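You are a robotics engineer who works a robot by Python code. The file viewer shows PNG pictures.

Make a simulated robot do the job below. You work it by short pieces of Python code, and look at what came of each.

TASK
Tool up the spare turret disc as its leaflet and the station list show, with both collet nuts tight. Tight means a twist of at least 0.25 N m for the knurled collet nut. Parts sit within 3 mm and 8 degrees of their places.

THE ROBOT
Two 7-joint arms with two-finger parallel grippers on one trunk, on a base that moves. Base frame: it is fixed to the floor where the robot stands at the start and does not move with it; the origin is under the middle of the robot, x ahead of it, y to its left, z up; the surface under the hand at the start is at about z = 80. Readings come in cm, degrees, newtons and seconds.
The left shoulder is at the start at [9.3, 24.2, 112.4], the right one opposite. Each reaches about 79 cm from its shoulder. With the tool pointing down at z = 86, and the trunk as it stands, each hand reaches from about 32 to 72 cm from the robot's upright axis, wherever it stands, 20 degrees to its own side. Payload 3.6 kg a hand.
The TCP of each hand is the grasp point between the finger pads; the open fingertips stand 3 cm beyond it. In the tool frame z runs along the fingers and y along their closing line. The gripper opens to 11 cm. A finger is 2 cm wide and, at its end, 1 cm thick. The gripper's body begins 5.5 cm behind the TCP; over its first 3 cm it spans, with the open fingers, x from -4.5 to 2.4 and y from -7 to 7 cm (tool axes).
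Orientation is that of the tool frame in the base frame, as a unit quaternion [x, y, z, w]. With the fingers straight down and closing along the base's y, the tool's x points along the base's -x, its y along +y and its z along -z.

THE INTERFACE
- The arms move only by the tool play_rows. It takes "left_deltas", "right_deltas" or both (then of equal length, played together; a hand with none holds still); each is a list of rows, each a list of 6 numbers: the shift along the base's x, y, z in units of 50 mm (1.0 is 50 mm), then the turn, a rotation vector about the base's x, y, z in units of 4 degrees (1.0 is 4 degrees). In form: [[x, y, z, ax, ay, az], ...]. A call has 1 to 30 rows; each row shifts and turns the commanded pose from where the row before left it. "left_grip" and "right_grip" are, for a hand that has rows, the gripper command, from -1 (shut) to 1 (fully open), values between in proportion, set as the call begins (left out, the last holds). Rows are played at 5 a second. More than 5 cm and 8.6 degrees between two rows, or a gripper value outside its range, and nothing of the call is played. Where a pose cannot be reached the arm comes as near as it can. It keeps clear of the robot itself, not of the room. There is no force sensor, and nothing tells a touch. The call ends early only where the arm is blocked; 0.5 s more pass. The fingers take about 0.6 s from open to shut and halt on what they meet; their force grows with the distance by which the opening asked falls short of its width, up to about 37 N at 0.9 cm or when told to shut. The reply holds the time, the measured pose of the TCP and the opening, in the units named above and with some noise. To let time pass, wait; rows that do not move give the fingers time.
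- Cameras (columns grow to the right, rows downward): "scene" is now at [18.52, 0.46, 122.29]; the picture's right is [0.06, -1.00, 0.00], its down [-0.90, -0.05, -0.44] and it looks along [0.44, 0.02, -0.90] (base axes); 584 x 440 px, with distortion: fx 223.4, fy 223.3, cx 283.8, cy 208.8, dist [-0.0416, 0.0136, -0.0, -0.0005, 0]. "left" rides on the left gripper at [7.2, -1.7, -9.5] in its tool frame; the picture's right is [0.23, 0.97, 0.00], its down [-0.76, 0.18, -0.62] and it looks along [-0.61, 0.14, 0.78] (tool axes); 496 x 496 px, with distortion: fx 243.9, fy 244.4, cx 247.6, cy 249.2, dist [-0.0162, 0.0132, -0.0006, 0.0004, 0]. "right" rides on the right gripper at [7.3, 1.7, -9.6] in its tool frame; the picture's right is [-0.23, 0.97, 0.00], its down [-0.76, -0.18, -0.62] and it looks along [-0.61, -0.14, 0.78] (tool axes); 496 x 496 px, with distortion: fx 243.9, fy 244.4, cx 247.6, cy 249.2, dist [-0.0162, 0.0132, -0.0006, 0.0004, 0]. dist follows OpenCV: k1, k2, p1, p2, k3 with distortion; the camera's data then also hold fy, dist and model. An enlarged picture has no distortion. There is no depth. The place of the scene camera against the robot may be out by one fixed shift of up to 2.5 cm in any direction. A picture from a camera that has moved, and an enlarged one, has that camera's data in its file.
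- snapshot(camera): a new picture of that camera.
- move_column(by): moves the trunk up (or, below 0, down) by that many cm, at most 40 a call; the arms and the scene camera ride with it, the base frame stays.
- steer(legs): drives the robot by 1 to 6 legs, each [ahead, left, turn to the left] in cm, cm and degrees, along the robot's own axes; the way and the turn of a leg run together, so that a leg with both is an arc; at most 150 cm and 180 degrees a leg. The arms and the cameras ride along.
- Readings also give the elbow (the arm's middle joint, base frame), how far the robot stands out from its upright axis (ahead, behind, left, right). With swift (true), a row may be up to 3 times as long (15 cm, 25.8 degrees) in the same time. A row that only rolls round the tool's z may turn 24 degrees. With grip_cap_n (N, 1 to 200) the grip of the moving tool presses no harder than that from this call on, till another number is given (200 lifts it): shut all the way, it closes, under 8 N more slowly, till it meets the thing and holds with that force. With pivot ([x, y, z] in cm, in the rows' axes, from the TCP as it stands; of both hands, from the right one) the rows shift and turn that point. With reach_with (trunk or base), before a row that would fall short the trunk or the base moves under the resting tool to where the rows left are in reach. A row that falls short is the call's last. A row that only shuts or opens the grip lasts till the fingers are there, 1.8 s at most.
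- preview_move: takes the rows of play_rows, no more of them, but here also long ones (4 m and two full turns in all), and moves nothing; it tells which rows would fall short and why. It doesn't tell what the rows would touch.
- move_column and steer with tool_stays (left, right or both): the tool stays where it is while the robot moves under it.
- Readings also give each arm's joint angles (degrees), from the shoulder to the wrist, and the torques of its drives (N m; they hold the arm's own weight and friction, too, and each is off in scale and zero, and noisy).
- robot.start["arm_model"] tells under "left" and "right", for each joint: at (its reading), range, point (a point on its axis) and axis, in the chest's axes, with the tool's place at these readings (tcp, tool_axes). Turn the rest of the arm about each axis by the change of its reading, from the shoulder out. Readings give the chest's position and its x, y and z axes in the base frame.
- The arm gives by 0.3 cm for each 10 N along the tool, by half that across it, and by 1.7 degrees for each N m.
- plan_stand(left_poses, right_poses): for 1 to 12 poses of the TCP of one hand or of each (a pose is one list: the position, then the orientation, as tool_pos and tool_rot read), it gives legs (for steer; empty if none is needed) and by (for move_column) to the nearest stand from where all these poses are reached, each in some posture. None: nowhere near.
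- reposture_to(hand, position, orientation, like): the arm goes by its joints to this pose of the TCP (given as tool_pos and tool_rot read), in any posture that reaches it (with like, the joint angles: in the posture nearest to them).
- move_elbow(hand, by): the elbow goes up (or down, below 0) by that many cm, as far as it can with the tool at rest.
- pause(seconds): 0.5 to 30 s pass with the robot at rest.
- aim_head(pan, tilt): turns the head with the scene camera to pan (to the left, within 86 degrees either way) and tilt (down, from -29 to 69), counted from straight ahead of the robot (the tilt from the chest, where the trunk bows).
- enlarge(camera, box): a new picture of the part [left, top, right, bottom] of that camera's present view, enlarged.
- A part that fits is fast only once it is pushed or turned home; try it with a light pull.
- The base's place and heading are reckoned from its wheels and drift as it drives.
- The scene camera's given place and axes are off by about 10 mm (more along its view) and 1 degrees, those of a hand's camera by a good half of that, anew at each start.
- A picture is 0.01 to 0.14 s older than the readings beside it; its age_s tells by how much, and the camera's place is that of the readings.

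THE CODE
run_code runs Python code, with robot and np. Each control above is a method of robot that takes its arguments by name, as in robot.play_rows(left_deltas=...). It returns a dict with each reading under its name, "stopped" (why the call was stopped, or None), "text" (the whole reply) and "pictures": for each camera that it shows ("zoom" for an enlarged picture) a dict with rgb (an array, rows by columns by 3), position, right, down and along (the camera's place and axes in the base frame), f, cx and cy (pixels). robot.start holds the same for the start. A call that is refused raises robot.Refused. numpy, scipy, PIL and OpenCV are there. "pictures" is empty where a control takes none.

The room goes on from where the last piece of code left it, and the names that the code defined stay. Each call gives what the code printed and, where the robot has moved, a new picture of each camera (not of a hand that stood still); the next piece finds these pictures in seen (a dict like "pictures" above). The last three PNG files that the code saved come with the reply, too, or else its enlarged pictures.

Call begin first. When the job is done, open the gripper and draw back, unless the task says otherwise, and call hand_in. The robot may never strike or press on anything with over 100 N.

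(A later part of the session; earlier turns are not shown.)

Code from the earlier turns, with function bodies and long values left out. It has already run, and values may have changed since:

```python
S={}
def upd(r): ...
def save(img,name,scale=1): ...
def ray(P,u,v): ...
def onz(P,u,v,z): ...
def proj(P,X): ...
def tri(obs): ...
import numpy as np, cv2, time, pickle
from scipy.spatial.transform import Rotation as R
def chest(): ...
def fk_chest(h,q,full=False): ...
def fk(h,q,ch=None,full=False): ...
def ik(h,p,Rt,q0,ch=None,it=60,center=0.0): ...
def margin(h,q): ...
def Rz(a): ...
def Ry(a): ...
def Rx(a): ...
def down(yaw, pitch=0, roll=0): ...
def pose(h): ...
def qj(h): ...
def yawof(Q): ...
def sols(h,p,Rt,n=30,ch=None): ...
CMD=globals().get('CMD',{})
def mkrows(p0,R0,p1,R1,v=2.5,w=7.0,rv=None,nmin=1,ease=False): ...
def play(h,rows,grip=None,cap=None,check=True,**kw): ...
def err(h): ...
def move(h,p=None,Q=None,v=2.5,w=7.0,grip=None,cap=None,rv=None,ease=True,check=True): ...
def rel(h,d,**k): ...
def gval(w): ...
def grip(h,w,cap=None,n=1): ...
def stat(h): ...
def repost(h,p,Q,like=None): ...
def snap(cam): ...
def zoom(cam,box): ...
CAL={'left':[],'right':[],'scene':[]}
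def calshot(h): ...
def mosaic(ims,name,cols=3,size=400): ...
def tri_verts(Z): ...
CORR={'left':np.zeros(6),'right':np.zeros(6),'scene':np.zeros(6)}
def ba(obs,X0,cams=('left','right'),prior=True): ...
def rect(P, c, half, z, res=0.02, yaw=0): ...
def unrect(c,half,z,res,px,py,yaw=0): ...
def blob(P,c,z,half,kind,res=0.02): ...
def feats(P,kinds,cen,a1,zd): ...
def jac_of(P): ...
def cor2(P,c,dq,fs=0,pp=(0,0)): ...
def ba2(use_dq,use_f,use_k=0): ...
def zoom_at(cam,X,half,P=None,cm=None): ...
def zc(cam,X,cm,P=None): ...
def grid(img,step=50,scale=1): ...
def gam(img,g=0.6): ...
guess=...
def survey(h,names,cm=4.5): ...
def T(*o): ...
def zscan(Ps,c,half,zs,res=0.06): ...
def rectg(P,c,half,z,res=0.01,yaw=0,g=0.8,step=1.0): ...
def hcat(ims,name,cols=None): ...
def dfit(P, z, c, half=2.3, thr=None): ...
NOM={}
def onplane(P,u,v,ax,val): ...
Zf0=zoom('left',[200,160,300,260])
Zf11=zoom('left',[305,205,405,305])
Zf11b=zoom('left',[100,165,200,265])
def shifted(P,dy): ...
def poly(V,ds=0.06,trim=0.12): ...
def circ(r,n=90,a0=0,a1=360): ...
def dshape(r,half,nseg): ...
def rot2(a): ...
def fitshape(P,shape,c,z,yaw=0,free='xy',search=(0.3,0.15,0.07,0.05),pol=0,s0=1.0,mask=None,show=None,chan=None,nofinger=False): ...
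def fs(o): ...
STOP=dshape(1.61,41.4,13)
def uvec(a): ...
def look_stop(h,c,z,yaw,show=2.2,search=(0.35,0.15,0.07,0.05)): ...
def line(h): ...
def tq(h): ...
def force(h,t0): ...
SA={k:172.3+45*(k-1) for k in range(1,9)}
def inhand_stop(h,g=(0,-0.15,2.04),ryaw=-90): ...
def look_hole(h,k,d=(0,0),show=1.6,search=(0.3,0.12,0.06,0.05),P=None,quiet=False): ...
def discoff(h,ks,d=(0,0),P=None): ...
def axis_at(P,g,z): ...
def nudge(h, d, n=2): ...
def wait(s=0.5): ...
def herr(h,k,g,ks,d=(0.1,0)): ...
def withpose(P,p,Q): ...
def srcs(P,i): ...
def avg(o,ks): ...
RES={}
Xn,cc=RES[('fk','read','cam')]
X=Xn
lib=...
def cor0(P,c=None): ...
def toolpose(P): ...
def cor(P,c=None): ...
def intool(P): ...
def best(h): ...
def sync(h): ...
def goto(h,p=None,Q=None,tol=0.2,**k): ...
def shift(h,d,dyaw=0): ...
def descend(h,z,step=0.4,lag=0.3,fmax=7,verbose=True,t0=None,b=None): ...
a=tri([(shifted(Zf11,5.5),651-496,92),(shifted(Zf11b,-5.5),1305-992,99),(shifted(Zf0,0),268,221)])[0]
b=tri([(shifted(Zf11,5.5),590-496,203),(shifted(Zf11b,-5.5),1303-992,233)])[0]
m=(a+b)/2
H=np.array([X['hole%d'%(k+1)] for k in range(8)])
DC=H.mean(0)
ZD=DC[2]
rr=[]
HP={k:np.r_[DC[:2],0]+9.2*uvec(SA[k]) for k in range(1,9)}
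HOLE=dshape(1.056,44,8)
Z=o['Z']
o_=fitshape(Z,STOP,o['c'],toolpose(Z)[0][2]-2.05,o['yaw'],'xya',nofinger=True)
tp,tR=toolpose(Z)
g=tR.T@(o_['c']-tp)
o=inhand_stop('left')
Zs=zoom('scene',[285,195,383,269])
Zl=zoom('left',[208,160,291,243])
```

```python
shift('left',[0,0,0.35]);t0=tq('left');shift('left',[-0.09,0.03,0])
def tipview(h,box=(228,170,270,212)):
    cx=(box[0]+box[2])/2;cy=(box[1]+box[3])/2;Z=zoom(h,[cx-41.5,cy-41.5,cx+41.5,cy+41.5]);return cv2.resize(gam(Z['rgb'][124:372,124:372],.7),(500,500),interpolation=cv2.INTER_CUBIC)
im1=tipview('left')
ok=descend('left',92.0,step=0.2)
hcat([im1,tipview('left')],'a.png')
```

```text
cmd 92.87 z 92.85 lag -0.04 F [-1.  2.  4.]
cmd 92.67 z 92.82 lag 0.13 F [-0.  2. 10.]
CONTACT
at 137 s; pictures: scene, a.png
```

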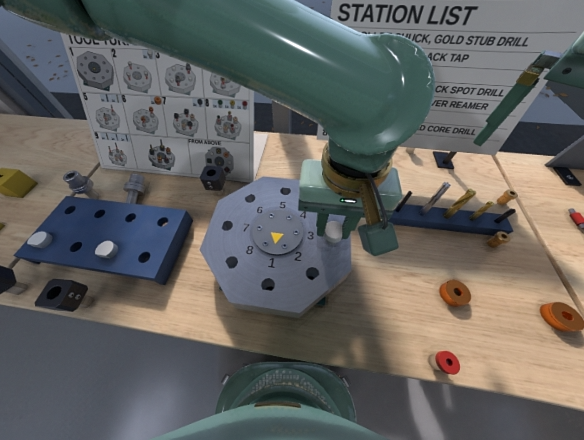

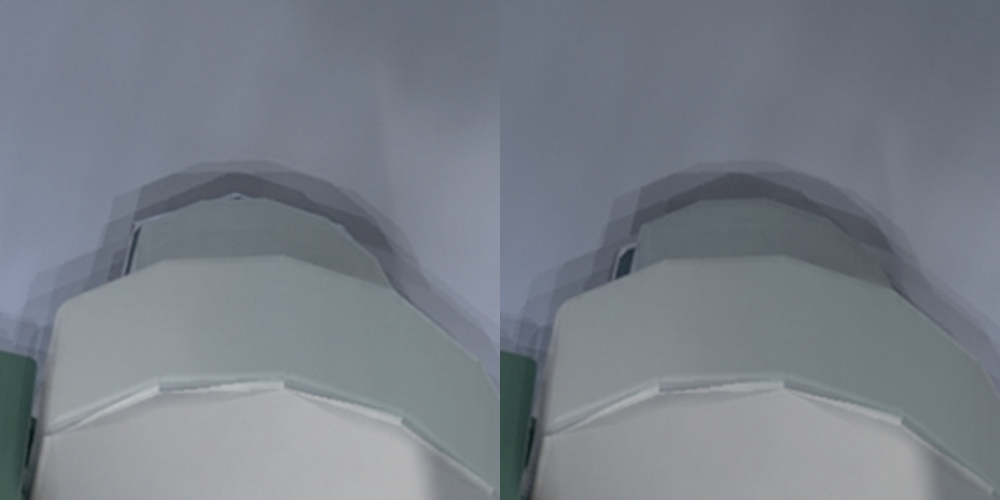

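```python
def draw(im,c0,res,pts,col,closed=True):
    n=len(im);q=np.stack([(c0[1]-pts[:,1])/res+(n-1)/2,(c0[0]-pts[:,0])/res+(n-1)/2],1)
    for a in q:cv2.circle(im,(int(round(a[0])),int(round(a[1]))),1,col,-1)
def overlay(h,k,ks,half=1.6,res=0.005):
    dd,os_,P=discoff(h,ks,(0.1,0));c=HP[k]+np.r_[dd,0];Z=zc(h,[c[0],c[1],ZD],3,P);c0=np.round(c,2)
    im=rectg(Z,c0,half,ZD,res,step=0.5);draw(im,c0,res,c[:2]+HOLE[0]@rot2(SA[k]).T,(0,255,0));return im,c,Z
im,c,Z=overlay('left',3,[2,4]);print(c,axis_at(Z,g,ZD))
shift('left',[0,0,1.5]);im2,c2,Z2=overlay('left',3,[2,4]);print(c2,axis_at(Z2,g,ZD))
tp,tR=toolpose(Z2);zt=tp[2]-5.5;a=axis_at(Z2,g,zt);im3=rectg(Z2,np.round(a,2),1.6,zt,0.005,step=.5);draw(im3,np.round(a,2),0.005,a[:2]+HOLE[0]@rot2(SA[3]).T,(0,255,0))
hcat([im,im2,im3],'a.png')
```

```text
hole 2 d [ 0.07 -0.  ] inl 0.97
 hole 4 d [ 0.05 -0.01] inl 0.94
[38.3  -8.64  0.  ] [38.18 -8.54 87.41]
 hole 2 d [ 0.11 -0.  ] inl 0.79
 hole 4 d [ 0.15 -0.01] inl 0.90
[38.37 -8.64  0.  ] [38.23 -8.58 87.41]
at 137 s; pictures: scene, left, a.png
```

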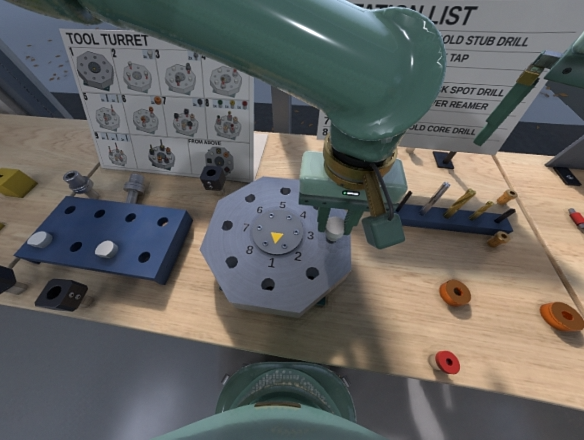

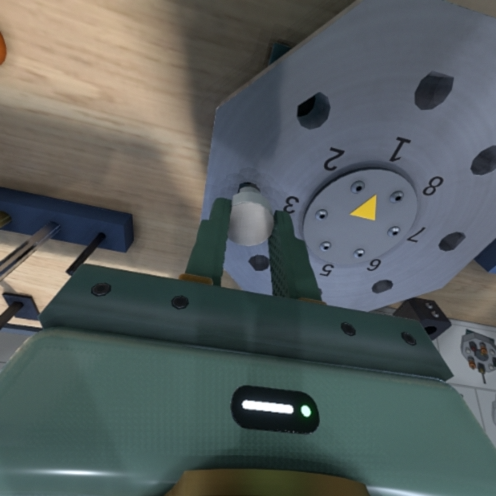

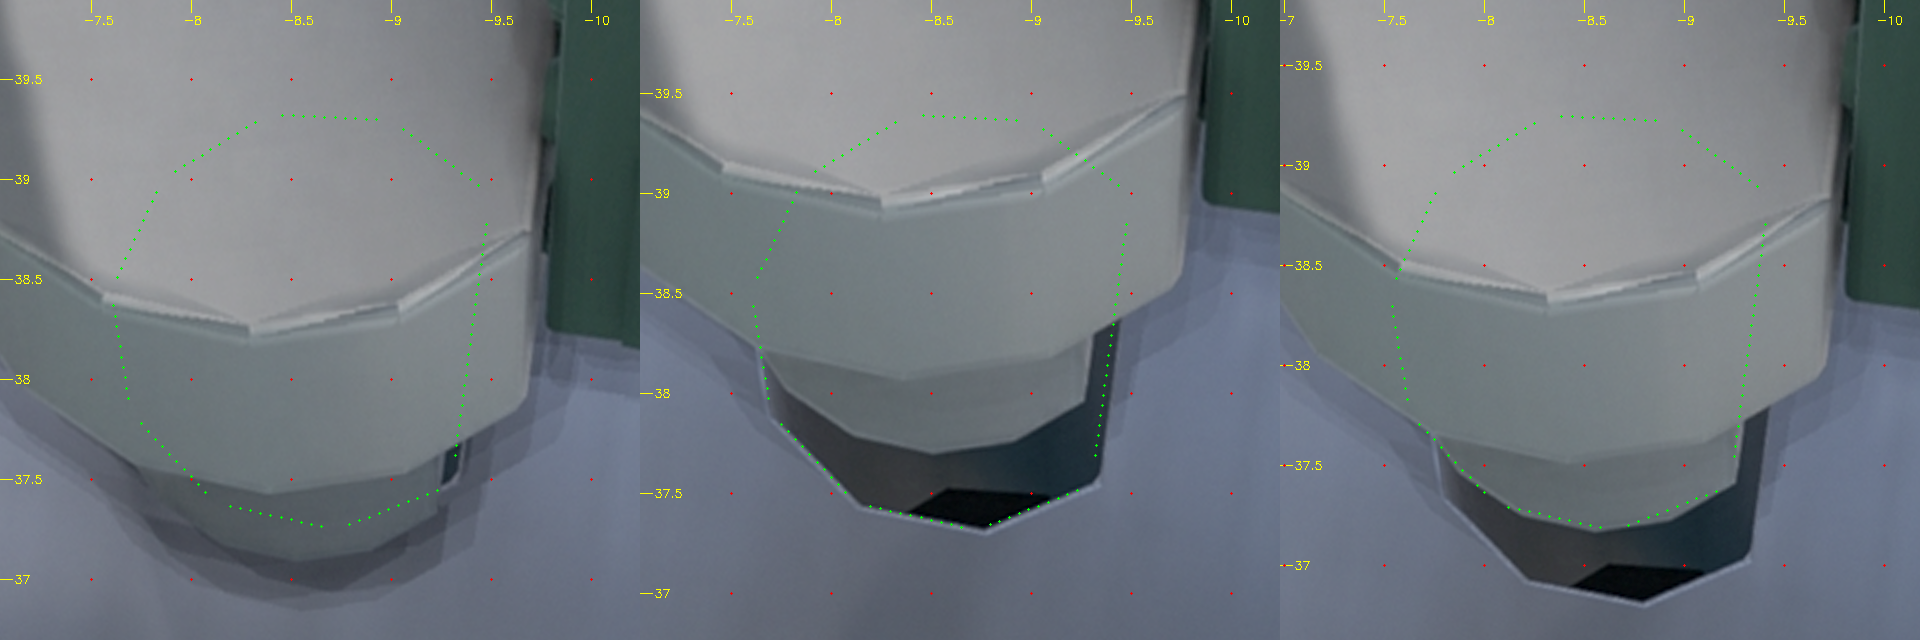

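```python
def align(h,k,g,ks,tol=0.03,n=5,d=(0.1,0)):
    for i in range(n):
        P=snap(h);os_=[look_hole(h,j,d,P=P,quiet=True) for j in ks];gd=[o for o in os_ if o is not None and o['inl']>0.55]
        dd=np.mean([o['d'] for o in gd],0);e=HP[k][:2]+dd-axis_at(P,g,ZD)[:2];print('align e',e,'n',len(gd),'spread',np.ptp([o['d'] for o in gd],axis=0))
        if np.linalg.norm(e)<tol or i==n-1:break
        shift(h,e*(1 if i==0 else 0.8))
    return e
g=np.array([-0.06,-0.14,2.05])
shift('left',[0.1,-0.05,-1.0])
align('left',3,g,[2,4])
ok=descend('left',92.0,step=0.2)
im,c,Z=overlay('left',3,[2,4]);print(c,axis_at(Z,g,ZD));hcat([im],'a.png')
```

```text
align e [0.03 0.07] n 2 spread [0.06 0.03]
align e [ 0.08 -0.06] n 2 spread [0.02 0.01]
align e [ 0.07 -0.06] n 2 spread [0.01 0.02]
align e [-0.09  0.04] n 2 spread [0.01 0.02]
align e [-0.03 -0.03] n 2 spread [0.01 0.01]
cmd 92.97 z 92.91 lag -0.00 F [0. 2. 2.]
cmd 92.77 z 92.76 lag 0.05 F [1. 2. 2.]
cmd 92.57 z 92.73 lag 0.22 F [3. 3. 7.]
CONTACT
 hole 2 d [0.13 0.08] inl 0.94
 hole 4 d [0.14 0.06] inl 0.84
[38.37 -8.57  0.  ] [38.38 -8.55 87.41]
at 141 s; pictures: scene, left, a.png
```

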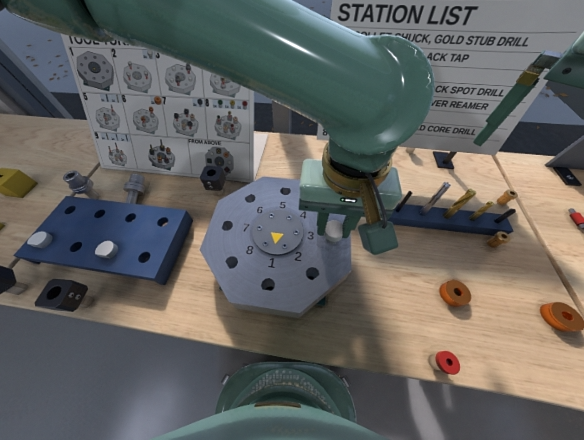

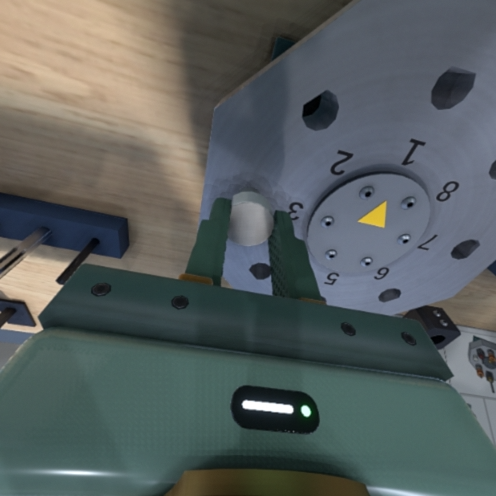

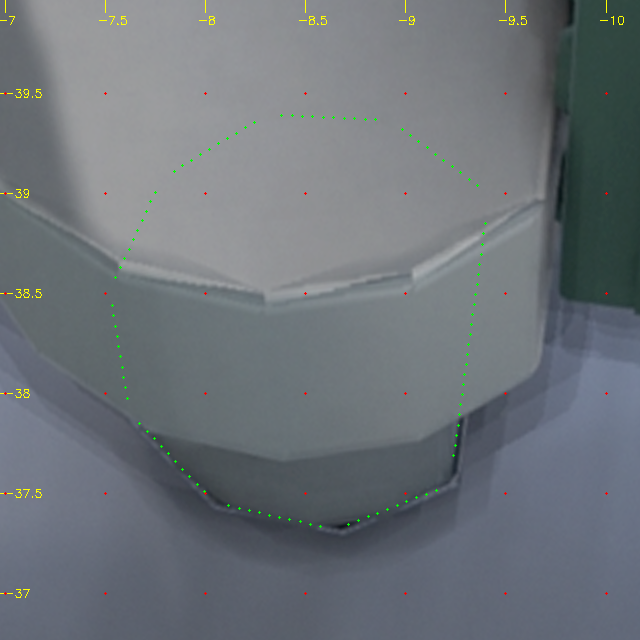

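```python
def wiggle(h,r=0.06,yaw=1.0,n=6,turns=1):
    pts=[np.zeros(3)]+[np.r_[r*np.cos(a),r*np.sin(a),yaw*np.sin(a*2 if turns==1 else a*1.5)] for a in np.arange(n*turns)*2*np.pi/n]+[np.zeros(3)]
    d=np.diff(pts,axis=0);return play(h,[[float(x/5),float(y/5),0,0,0,float(a/4)] for x,y,a in d],check=False)
def push(h,z,t0,step=0.25,fw=7,fmax=16,nw=3,r=0.06,yaw=1.0):
    w=0
    while True:
        F=force(h,t0);pm=best(h)[0];print('cmd %.2f z %.2f F %s M %s'%(CMD[h][0][2],pm[2],F[:3].round(0),F[3:].round(2)))
        if F[2]>fw and w<nw:
            wiggle(h,r,yaw);w+=1;F=force(h,t0);print('  wiggled: z %.2f F %s'%(best(h)[0][2],F[:3].round(0)))
        if F[2]<fw:w=0
        if F[2]>fmax or CMD[h][0][2]-best(h)[0][2]<-0.9:return False
        if CMD[h][0][2]<=z+1e-6:return True
        shift(h,[0,0,max(-step if F[2]<fw else -0.15,z-CMD[h][0][2])])
t_free=np.array([13.2,3.7,7.1,-2.1,0.04,0.13,0.02])
push('left',91.2,t_free)
im,c,Z=overlay('left',3,[2,4]);print(c,axis_at(Z,g,ZD));hcat([im],'a.png')
```

```text
cmd 92.57 z 92.73 F [3. 2. 6.] M [-0.06  0.1  -0.03]
cmd 92.32 z 92.29 F [3. 1. 0.] M [-0.19 -0.22  0.04]
cmd 92.07 z 92.08 F [2. 1. 1.] M [-0.09 -0.03  0.01]
cmd 91.82 z 91.80 F [2. 1. 1.] M [-0.1  -0.09 -0.01]
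cmd 91.57 z 91.43 F [ 2. -1. -0.] M [-0.11  0.13  0.01]
cmd 91.32 z 91.21 F [ 2. -0. -0.] M [-0.12 -0.06  0.04]
cmd 91.20 z 91.10 F [2. 2. 2.] M [-0.07  0.16 -0.05]
 hole 2 d [ 0.13 -0.  ] inl 1.00
 hole 4 d [ 0.07 -0.  ] inl 0.82
[38.34 -8.64  0.  ] [38.46 -8.6  87.41]
at 144 s; pictures: scene, left, a.png
```

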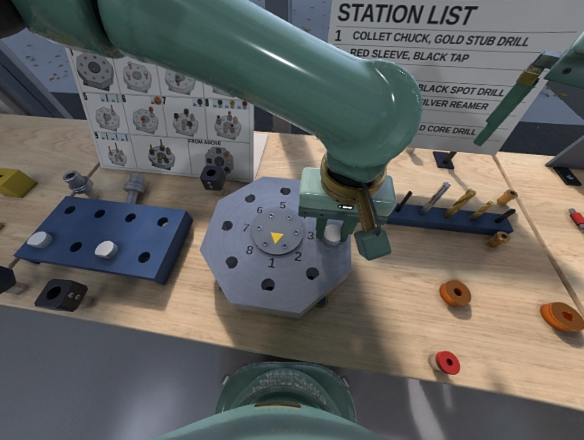

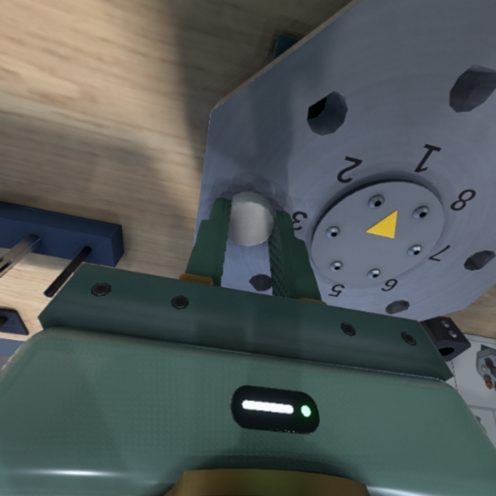

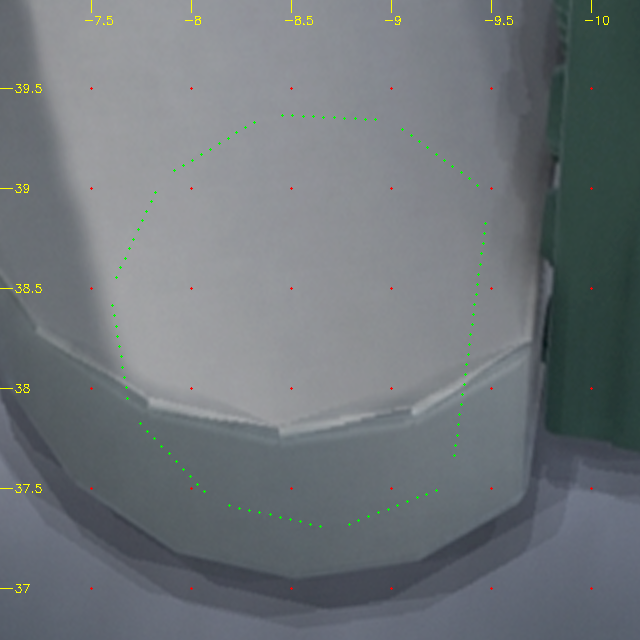

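```python
push('left',90.1,t_free,step=0.2,fmax=11,nw=0)
o=inhand_stop('left')
shift('left',[0,0,0.25]);grip('left',5.0,n=2);rel('left',[0,0,5],v=1.5);stat('left')
P=snap('left');o=look_stop('left',HP[3]+[.1,0,0],ZD+1.2,SA[3]);d,os_,P=discoff('left',[2,1]);print(o['c']-HP[3],d)
Zs=zoom('scene',[285,195,383,269]);hcat([o['im'],Zs['rgb']],'a.png')
```

```text
cmd 91.20 z 91.10 F [2. 2. 2.] M [-0.07  0.16 -0.05]
cmd 91.00 z 90.88 F [3. 1. 1.] M [-0.18 -0.01  0.03]
cmd 90.80 z 90.87 F [3. 1. 1.] M [-0.06  0.09  0.  ]
cmd 90.60 z 90.62 F [5. 1. 2.] M [-0.09 -0.    0.02]
cmd 90.40 z 90.59 F [5. 1. 4.] M [-0.14 -0.06  0.01]
cmd 90.20 z 90.64 F [ 5.  2. 13.] M [-0.05 -0.06  0.02]
c [38.54 -8.64 88.62] yaw -96.3 s 1.002 inl 0.64 c3 [38.52 -8.64 88.64] in tool [-0.13 -0.13  2.01] rel yaw -88.8
left p [38.32 -8.32 95.41] yaw -7.6 z [ 0.01 -0.   -1.  ] w 4.98 err [ 0.02  0.03 -0.04] [-0.02 -0.34  0.13] q [ 125.   -4. -107.   99.  135.  -82.  112.]
c [38.44 -8.67 88.61] yaw 263.1 s 1.002 inl 0.91 c3 [38.43 -8.67 88.64] in tool [-0.1  -0.28  6.77] rel yaw -89.3
 hole 2 d [ 0.11 -0.03] inl 0.97
 hole 1 d [ 0.11 -0.02] inl 0.77
[ 0.2  -0.04 88.61] [ 0.11 -0.02]
at 149 s; pictures: scene, left, a.png
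```

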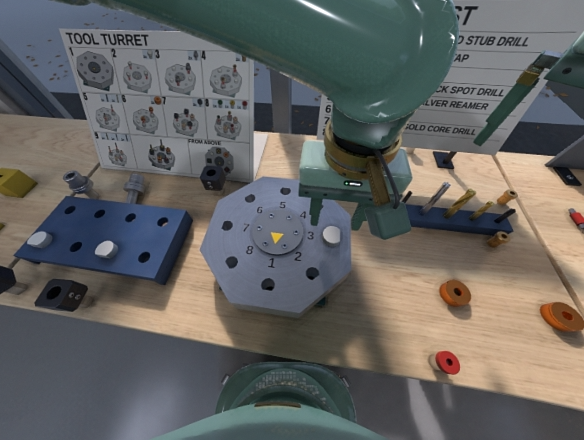

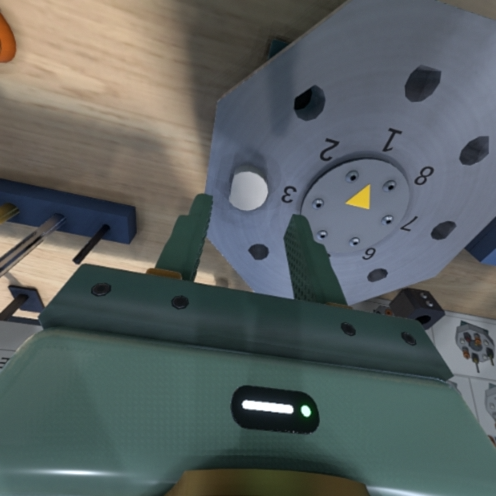

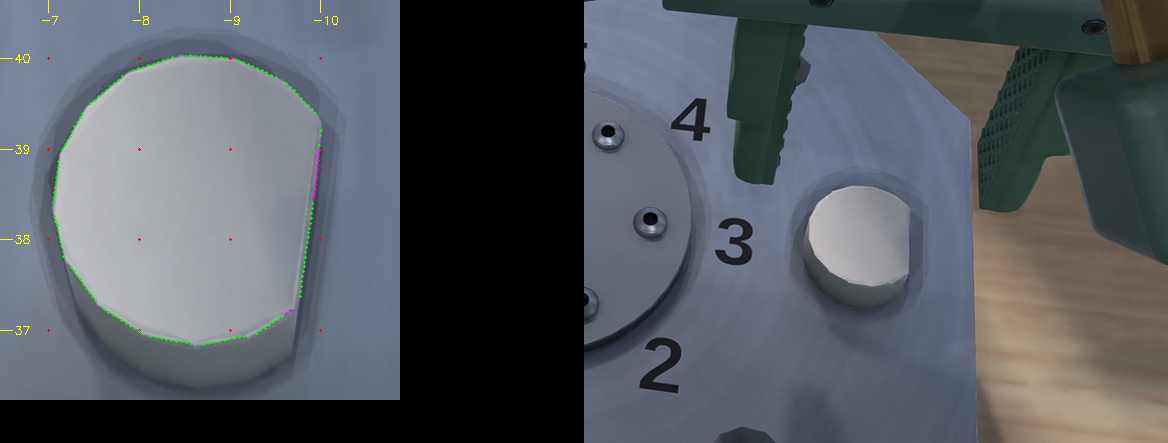

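```python
STOP=dshape(1.587,41.4,13)
def turn_to(h,p,yaw,y0=None,**k):
    # move with a stated (possibly long) yaw turn
    y0=YAW[h] if y0 is None else y0
    p0,Q0=CMD[h];Q1=down(yaw)
    n=int(np.ceil(abs(yaw-y0)/150)) or 1
    for i in range(1,n+1):
        yy=y0+(yaw-y0)*i/n;pp=p0+(np.array(p,float)-p0)*i/n
        (goto if i==n else move)(h,pp,down(yy),w=8,**k)
    YAW[h]=yaw
YAW={'left':-7.7,'right':-45}
def pick_stopper(c):
    h='left';c=np.array([c[0],c[1],0]);t=c-0.185*uvec(172.8)
    turn_to(h,[t[0],t[1],96],-97.2);goto(h,[t[0],t[1],89],v=1.5)
    o=look_stop(h,c,85.49,172.8);c=o['c'];tp,tR=toolpose(o['Z']);t=c-0.185*uvec(o['yaw'])
    shift(h,(t-tp)[:2],o['yaw']-270-yawof(tR));shift(h,[0,0,-1.0])
    ok=descend(h,87.35,step=0.3)
    o=look_stop(h,c,85.49,172.8);tp,tR=toolpose(o['Z']);t=o['c']-0.185*uvec(o['yaw']);print('left over',(t-tp)[:2])
    if np.linalg.norm((t-tp)[:2])>0.08:shift(h,(t-tp)[:2])
    print('width',grip(h,0,cap=20));o=look_stop(h,c,85.49,172.8)
    rel(h,[0,0,3.5],v=0.8);rel(h,[0,0,5.5],v=2)
    return o
def g_stop(h,z=1.87):
    o=inhand_stop(h,(0,-0.14,z));Z=o['Z'];tp,tR=toolpose(Z);o_=fitshape(Z,STOP,o['c'],tp[2]-z,o['yaw'],'xya',nofinger=True);g=tR.T@(o_['c']-tp);print('g',g);return g,o
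o=pick_stopper([36.87,32.02])
turn_to('left',[HP[6][0],HP[6][1],96.3],SA[6]+90-720);stat('left')
g,o2=g_stop('left');hcat([o['im'],o2['im']],'a.png')
```

```text
c [36.85 31.88 85.49] yaw 173.3 s 1.002 inl 0.81 c3 [36.85 31.89 85.51] in tool [-0.15 -0.13  3.5 ] rel yaw -89.6
cmd 87.70 z 87.60 lag -0.06 F [-0.  1. -1.]
cmd 87.40 z 87.36 lag -0.00 F [-1.  0.  2.]
cmd 87.35 z 87.35 lag 0.03 F [-1.  1.  3.]
free
c [36.88 31.82 85.49] yaw 172.8 s 1.003 inl 0.98 c3 [36.88 31.84 85.53] in tool [ 0.09 -0.    1.81] rel yaw -90.3
left over [0.19 0.04]
width 2.69
c [36.92 31.81 85.49] yaw 173.5 s 1.000 inl 0.64 c3 [36.92 31.81 85.49] in tool [ 0.03 -0.15  1.8 ] rel yaw -89.5
left p [46.83  6.03 96.22] yaw 127.4 z [-0.  0. -1.] w 2.69 err [ 0.04 -0.03 -0.08] [0.1  0.21 0.13] q [  97.   23.  -79.  104.  132. -124. -109.]
c [46.95  6.2  94.35] yaw 38.0 s 1.004 inl 0.58 c3 [46.97  6.18 94.39] in tool [ 0.   -0.14  1.82] rel yaw -89.4
g [-0.02 -0.13  1.87]
at 168 s; pictures: scene, left, a.png
```

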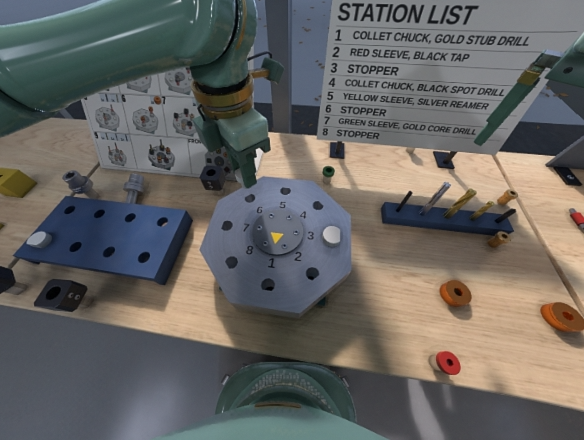

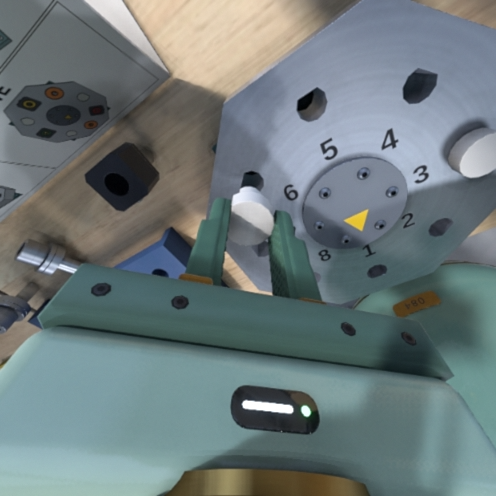

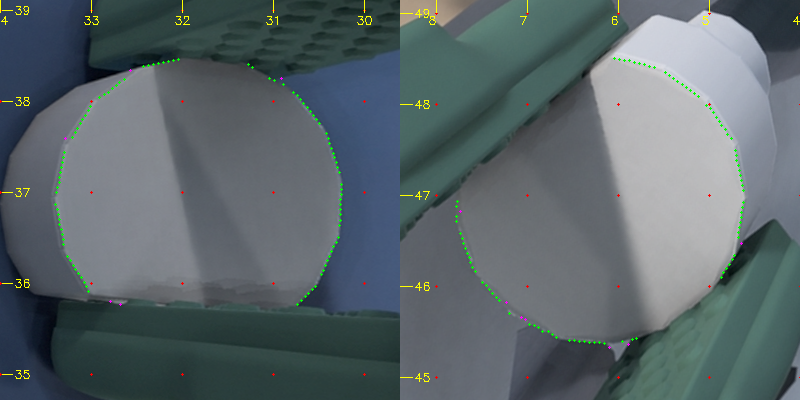

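```python
g=np.array([0.0,-0.145,1.83])
align('left',6,g,[6,5,4],n=2,d=(0,0),tol=.05)
rel('left',[0,0,93.25-CMD['left'][0][2]],v=1.0)
align('left',6,g,[5,7,4],d=(0,0),n=4,tol=0.04)
t0=tq('left')
ok=push('left',91.2,t0,step=0.25,fw=8,fmax=12,nw=2)
im,c,Z=overlay('left',6,[5,4]);print(c,axis_at(Z,g,ZD));hcat([im],'a.png')
```

```text
align e [-0.27 -0.06] n 3 spread [0.01 0.1 ]
align e [-0.01  0.07] n 3 spread [0.01 0.1 ]
align e [ 0.01 -0.01] n 3 spread [0.02 0.07]
cmd 93.25 z 93.19 F [0. 0. 0.] M [0. 0. 0.]
cmd 93.00 z 92.88 F [-0.  0. -0.] M [-0.03 -0.06  0.04]
cmd 92.75 z 92.77 F [-0.  1. -1.] M [-0.38 -0.15  0.02]
cmd 92.50 z 92.72 F [-3.  2.  6.] M [ 0.07 -0.07  0.1 ]
cmd 92.25 z 92.71 F [-3.  6. 11.] M [-0.24 -0.22  0.05]
  wiggled: z 92.09 F [-4.  5. -1.]
cmd 92.00 z 91.85 F [-4.  4.  1.] M [ 0.03 -0.02  0.06]
cmd 91.75 z 91.73 F [-2.  4.  2.] M [ 0.23 -0.01  0.1 ]
cmd 91.50 z 91.43 F [-3.  5.  1.] M [-0.12  0.01  0.04]
cmd 91.25 z 91.18 F [-3.  4.  1.] M [ 0.06 -0.12  0.07]
cmd 91.20 z 91.11 F [-2.  3.  1.] M [0.14 0.04 0.08]
 hole 5 d [-0.08  0.06] inl 0.73
 hole 4 d [-0.09  0.05] inl 0.62
[46.71  6.11  0.  ] [46.69  6.14 87.41]
at 177 s; pictures: scene, left, a.png
```

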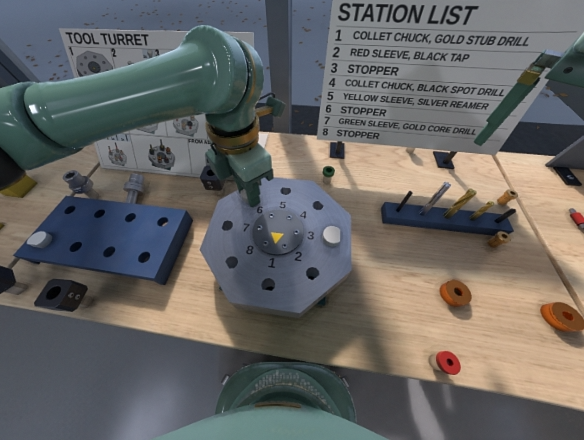

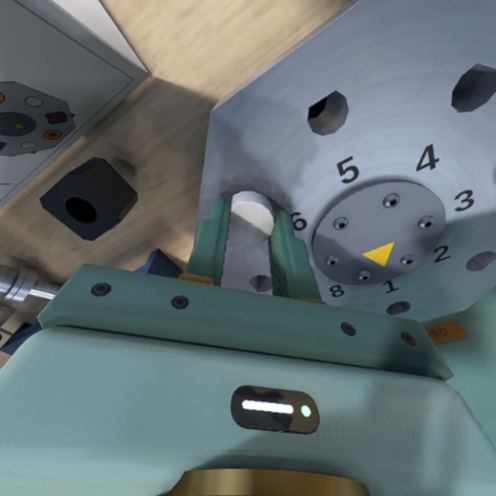

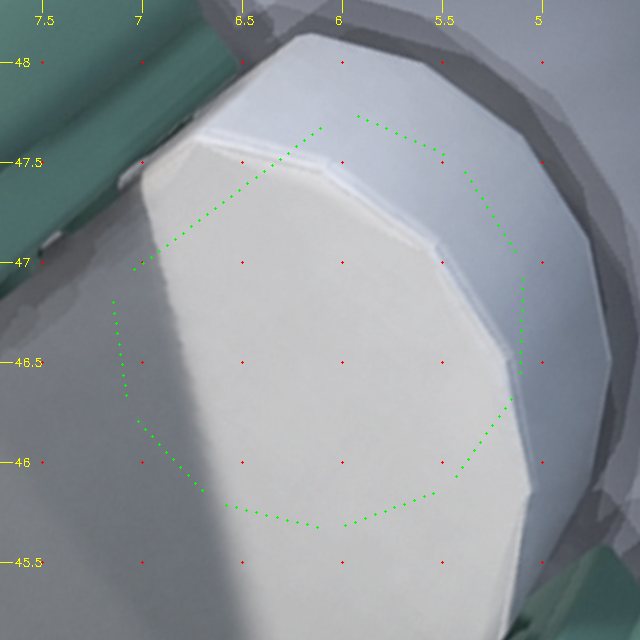

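```python
def seat(h,z,t0,fmax=11,step=0.2): return push(h,z,t0,step=step,fmax=fmax,nw=0,fw=fmax)
seat('left',90.0,t0)
shift('left',[0,0,0.25]);grip('left',5.0,n=2);rel('left',[0,0,6],v=1.5)
o6=look_stop('left',HP[6],ZD+1.38,SA[6])
o=pick_stopper([38.7,46.3])
turn_to('left',[HP[8][0],HP[8][1],96.3],SA[8]+90-720);stat('left')
g,o2=g_stop('left');hcat([o6['im'],o['im'],o2['im']],'a.png')
```

```text
cmd 91.20 z 91.11 F [-2.  3.  1.] M [0.14 0.04 0.08]
cmd 91.00 z 90.90 F [-2.  4.  0.] M [ 0.06 -0.09  0.09]
cmd 90.80 z 90.75 F [-1.  3.  0.] M [ 0.03 -0.03  0.07]
cmd 90.60 z 90.67 F [-3.  5.  4.] M [-0.4  -0.11  0.02]
cmd 90.40 z 90.63 F [-5.  6. 11.] M [ 0.14 -0.09  0.1 ]
cmd 90.20 z 90.63 F [-3.  7. 16.] M [-0.15 -0.06  0.08]
!! stopped in row 1 (left hand): the arm was blocked; the commanded pose is now the measured one ['stopped in row 1 (left hand): the arm was blocked; the commanded pose is now the measured one']
Traceback (most recent call last):
  File "code46", line 3, in <module>
    shift('left',[0,0,0.25]);grip('left',5.0,n=2);rel('left',[0,0,6],v=1.5)
                             ~~~~^^^^^^^^^^^^^^^^
RuntimeError: stopped
at 180 s; pictures: scene, left
```

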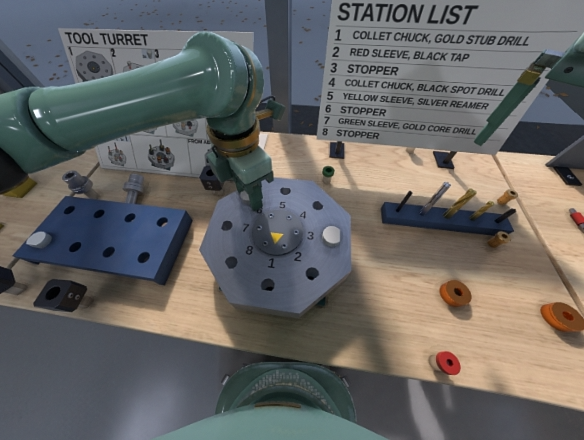

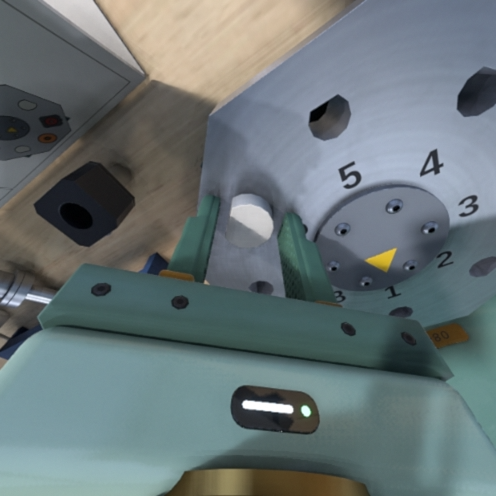

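```python
print(S['text']);print(force('left',t0))
Z=zoom('left',[170,160,330,320]);Zs=zoom('scene',[205,160,305,235]);hcat([Z['rgb'],Zs['rgb']],'a.png')
```

```text
time_s: 180.4
left_tool_pos: [46.52, 5.95, 90.47]
left_tool_rot: [0.897, -0.443, -0.003, 0.001]
left_width: 4.09
left_joint angles: [89.3, 22.7, -80.0, 104.1, 121.6, -121.1, -111.4]
left_joint torques: [13.75, 0.5, 7.52, 1.33, 0.17, 0.22, 0.01]
left_elbow: [38.39, 33.35, 106.18]
right_tool_pos: [39.66, -30.05, 106.28]
right_tool_rot: [0.381, 0.925, -0.001, 0.002]
right_width: 11.0
right_joint angles: [141.3, 67.4, -108.7, 124.2, -108.7, 119.3, -120.2]
right_joint torques: [12.51, -6.56, 4.04, -1.15, -0.04, 0.07, 0.0]
right_elbow: [21.17, -52.03, 120.59]
left joints allow a turn about the tool's z of: [80.0, -330.0]
trunk travel left (down, up): [-24.0, 52.3]
robot x, y, heading: [-0.08, -0.04, 0.0]
stands out: [55.1, 27.0, 39.6, 58.9]
chest position: [7.42, -0.03, 112.66]
chest axes: [[0.9783, -0.0002, -0.2074], [0.0003, 1.0, 0.0002], [0.2074, -0.0003, 0.9783]]
head pan, tilt: [0.0, 55.1]
stopped in row 1 (left hand): the arm was blocked; the commanded pose is now the measured one
[ 0.43  0.57  1.29 -0.15 -0.16  0.07]
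at 180 s; pictures: a.png
```

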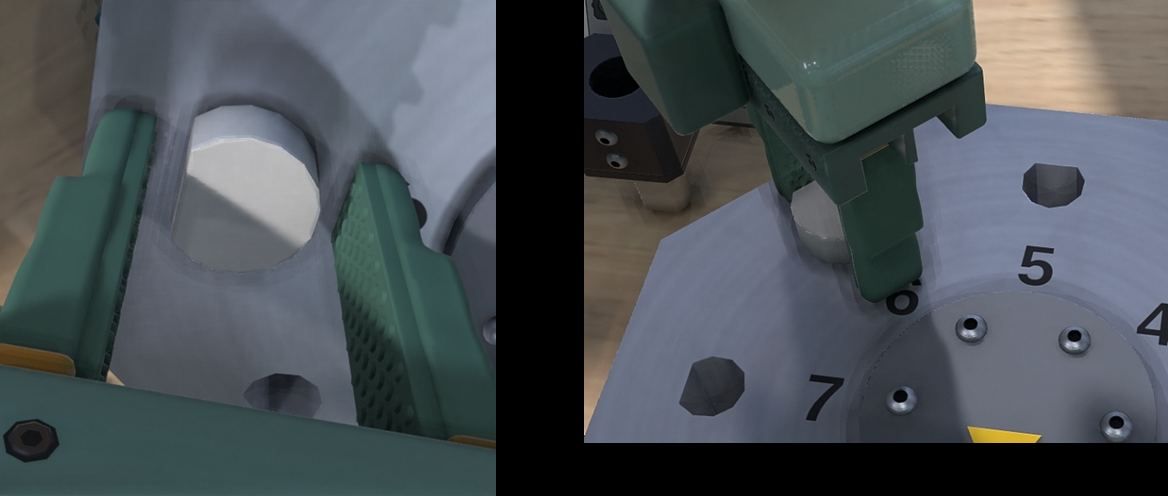

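```python
def release(h,w,extra=0.03):
    shift(h,[0,0,max(0,best(h)[0][2]-CMD[h][0][2]+extra)]);return grip(h,w,n=2)
rel('left',[0,0,0.5],v=0.5);grip('left',5.0,n=2);rel('left',[0,0,5.5],v=1.5)
o6=look_stop('left',HP[6],ZD+1.38,SA[6])
o=pick_stopper([38.7,46.3])
turn_to('left',[HP[8][0],HP[8][1],96.3],SA[8]+90-360);stat('left')
g,o2=g_stop('left');hcat([o6['im'],o['im'],o2['im']],'a.png')
```

```text
c [46.67  6.2  88.79] yaw 397.9 s 1.009 inl 1.00 c3 [46.73  6.15 88.96] in tool [-0.09 -0.23  7.59] rel yaw -89.5
c [38.72 46.2  85.49] yaw 173.2 s 1.019 inl 0.87 c3 [38.71 46.35 85.76] in tool [-0.07 -0.23  3.1 ] rel yaw -89.7
cmd 87.70 z 87.59 lag -0.09 F [ 0.  1. -1.]
cmd 87.40 z 87.27 lag -0.12 F [-1.  0.  0.]
cmd 87.35 z 87.25 lag -0.08 F [-1.  0. -0.]
free
c [38.79 46.07 85.49] yaw 172.0 s 1.010 inl 0.87 c3 [38.78 46.15 85.61] in tool [ 0.01 -0.15  1.66] rel yaw -91.3
left over [ 0.04 -0.07]
width 2.71
c [38.87 46.08 85.49] yaw 171.3 s 1.025 inl 0.58 c3 [38.85 46.28 85.8 ] in tool [ 0.08 -0.19  1.5 ] rel yaw -92.1
Traceback (most recent call last):
  File "code48", line 6, in <module>
    turn_to('left',[HP[8][0],HP[8][1],96.3],SA[8]+90-360);stat('left')
    ~~~~~~~^^^^^^^^^^^^^^^^^^^^^^^^^^^^^^^^^^^^^^^^^^^^^^
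  File "code44", line 9, in turn_to
    (goto if i==n else move)(h,pp,down(yy),w=8,**k)
    ~~~~~~~~~~~~~~~~~~~~~~~~^^^^^^^^^^^^^^^^^^^^^^^
RuntimeError: PREVIEW: left hand would fall short: row 12, 13, 14, 15 (row 12: joint 3, 7 at its end (1 is at the shoulder); short by 0.7 cm and 5.0 degrees; another posture of the arm reaches the last pose; with reach_with the robot looks for a place from which the rows are in reach)
at 202 s; pictures: scene, left, 523_zoom.png, 530_zoom.png, 534_zoom.png
```

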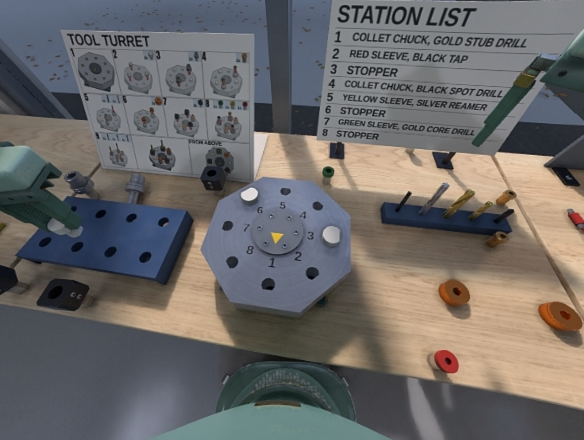

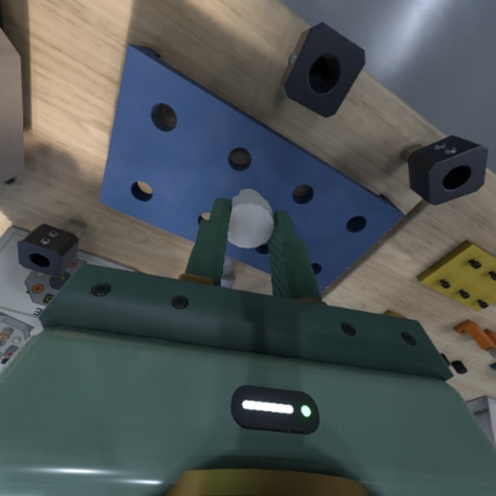

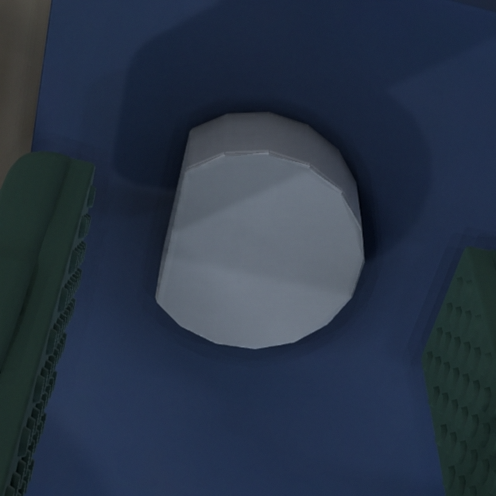

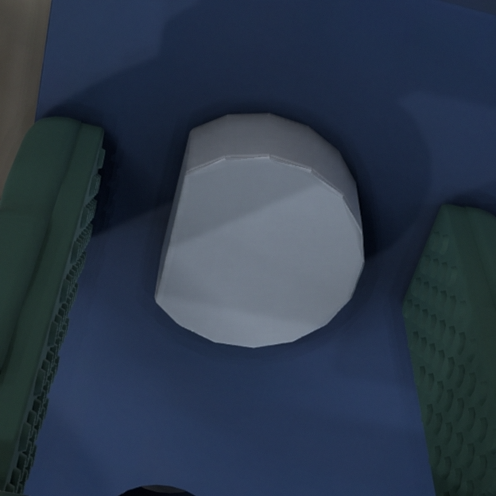

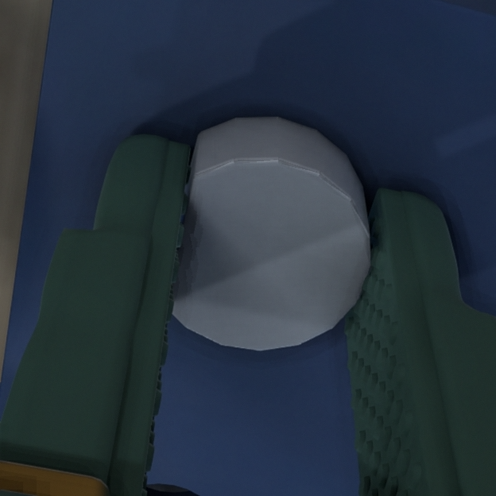

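```python
stat('left');YAW['left']=yawof(CMD['left'][1])
turn_to('left',[HP[8][0],HP[8][1],96.3],-142.7);stat('left')
g,o2=g_stop('left',1.75);hcat([o6['im'],o['im'],o2['im']],'a.png')
```

```text
left p [37.38 33.27 96.13] yaw 7.6 z [ 0.  0. -1.] w 2.71 err [ 0.16  0.01 -0.2 ] [ 0.    0.   -0.07] q [ 103.   80.  -85.  133.  132. -116.   99.]
left p [34.    7.85 96.1 ] yaw -142.6 z [ 0.  0. -1.] w 2.71 err [ 0.1   0.05 -0.2 ] [ 0.04 -0.11  0.15] q [  93.   27.  -75.  132.  138. -130.    9.]
c [33.73  7.99 94.39] yaw -233.4 s 1.001 inl 0.52 c3 [33.74  7.99 94.4 ] in tool [-0.09 -0.15  1.74] rel yaw -90.7
g [-0.1  -0.15  1.75]
at 208 s; pictures: scene, left, a.png
```

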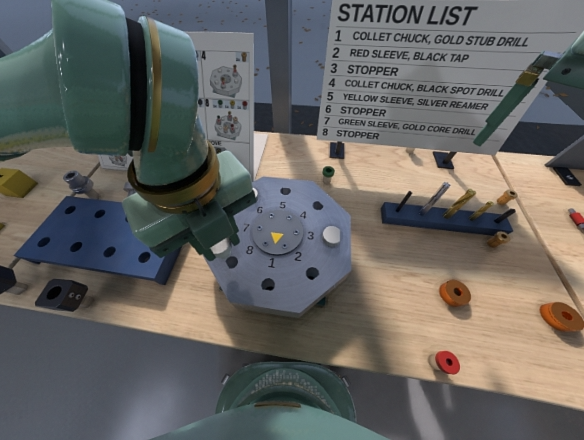

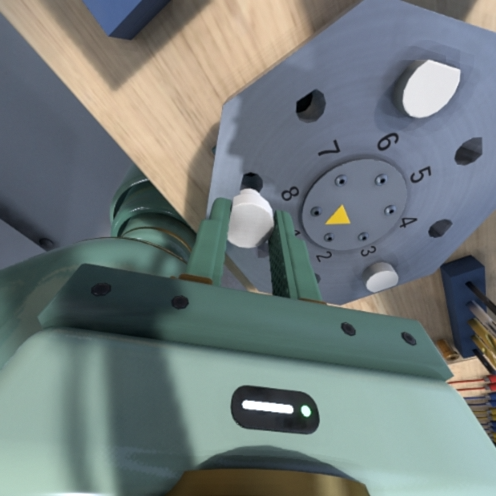

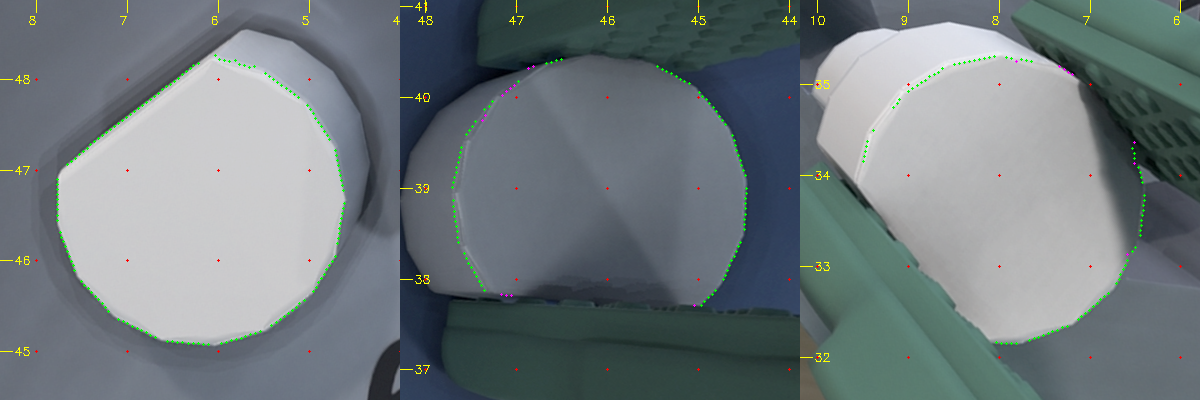

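```python
g=np.array([-0.04,-0.15,1.75])
align('left',8,g,[8,7],n=2,d=(0,0),tol=.05)
rel('left',[0,0,93.3-CMD['left'][0][2]],v=1.0)
align('left',8,g,[7,1,5],d=(0,0),n=4,tol=0.04)
t0=tq('left')
ok=push('left',91.2,t0,step=0.25,fw=8,fmax=12,nw=2)
if ok:
    seat('left',90.1,t0);release('left',5.0);rel('left',[0,0,6],v=1.5)
    o8=look_stop('left',HP[8],ZD+1.38,SA[8]);hcat([o8['im']],'a.png')
else:
    im,c,Z=overlay('left',8,[7]);print(c,axis_at(Z,g,ZD));hcat([im],'a.png')
```

```text
align e [-0.03 -0.27] n 2 spread [0.03 0.01]
align e [0.01 0.15] n 2 spread [0.03 0.01]
align e [-0.13  0.1 ] n 2 spread [0.03 0.01]
align e [-0.02 -0.  ] n 2 spread [0.03 0.04]
cmd 93.30 z 93.16 F [0. 0. 0.] M [0. 0. 0.]
cmd 93.05 z 93.01 F [-0. -0.  1.] M [ 0.17  0.11 -0.02]
cmd 92.80 z 92.65 F [-1. -0.  2.] M [ 0.12 -0.07  0.05]
cmd 92.55 z 92.55 F [-2. -0.  3.] M [ 0.22 -0.11  0.08]
cmd 92.30 z 92.26 F [-0. -1.  2.] M [ 0.52 -0.04  0.07]
cmd 92.05 z 91.96 F [-1. -2.  2.] M [0.41 0.06 0.03]
cmd 91.80 z 91.77 F [-2. -2.  2.] M [ 0.43 -0.06  0.07]
cmd 91.55 z 91.55 F [ 1. -1.  2.] M [0.38 0.13 0.06]
cmd 91.30 z 91.34 F [ 2. -2.  3.] M [0.53 0.01 0.07]
cmd 91.20 z 91.11 F [ 2. -2.  3.] M [ 0.51 -0.04  0.05]
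cmd 91.20 z 91.11 F [ 2. -2.  3.] M [ 0.51 -0.04  0.05]
cmd 91.00 z 91.02 F [ 2. -2.  3.] M [ 0.37 -0.03  0.05]
cmd 90.80 z 90.92 F [ 2. -0.  3.] M [0.19 0.17 0.07]
cmd 90.60 z 90.67 F [ 2. -1.  4.] M [0.57 0.19 0.07]
cmd 90.40 z 90.58 F [ 4. -4.  7.] M [ 0.19  0.25 -0.02]
cmd 90.20 z 90.58 F [ 2. -4. 15.] M [0.51 0.15 0.09]
c [33.7   7.78 88.79] yaw 486.5 s 1.005 inl 0.97 c3 [33.72  7.81 88.88] in tool [ 0.1  -0.15  7.63] rel yaw -90.9
at 221 s; pictures: scene, left, a.png
```

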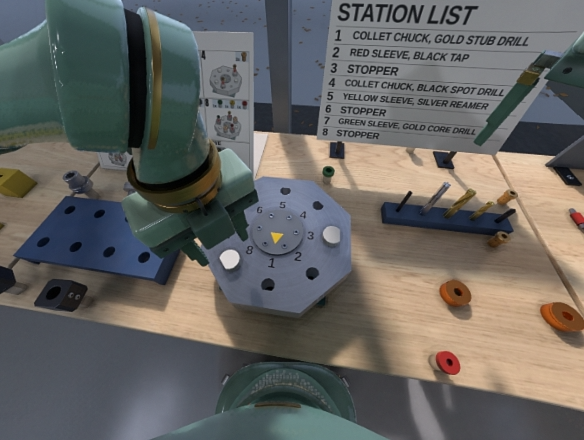

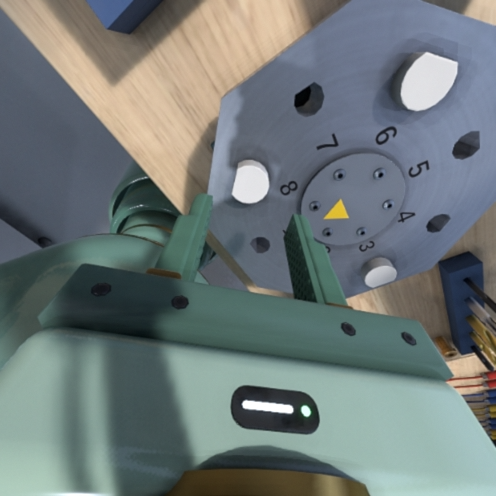

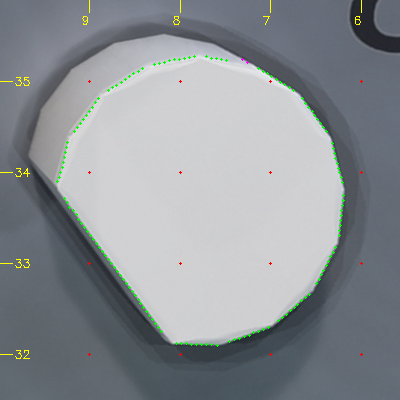

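```python
rel('left',[0,0,4]);turn_to('left',[47,44,101],-120,grip=gval(9));stat('left')
guess['ch1']=np.array([52.5,45.5,86]);guess['ch2']=np.array([54,35.3,82])
P1,W1=survey('left',['ch1','ch2'],5.5)
turn_to('left',[48,46,101],-215);stat('left')
P2,W2=survey('left',['ch1','ch2'],5.5)
hcat([grid(gam(w[k]['rgb'],.7)) for w in(W1,W2) for k in w],'a.png',2)
```

```text
left p [ 46.95  43.93 100.99] yaw -120.2 z [ 0.  0. -1.] w 9.0 err [-0.05 -0.07 -0.01] [ 0.    0.   -0.16] q [  88.   73.  -59.  100.  142. -139.  -41.]
left p [ 47.94  45.94 100.93] yaw 145.0 z [-0. -0. -1.] w 9.0 err [-0.06 -0.06 -0.07] [-0.11  0.03 -0.02] q [  80.   70.  -48.   95.  143. -146. -135.]
at 230 s; pictures: scene, left, a.png
```

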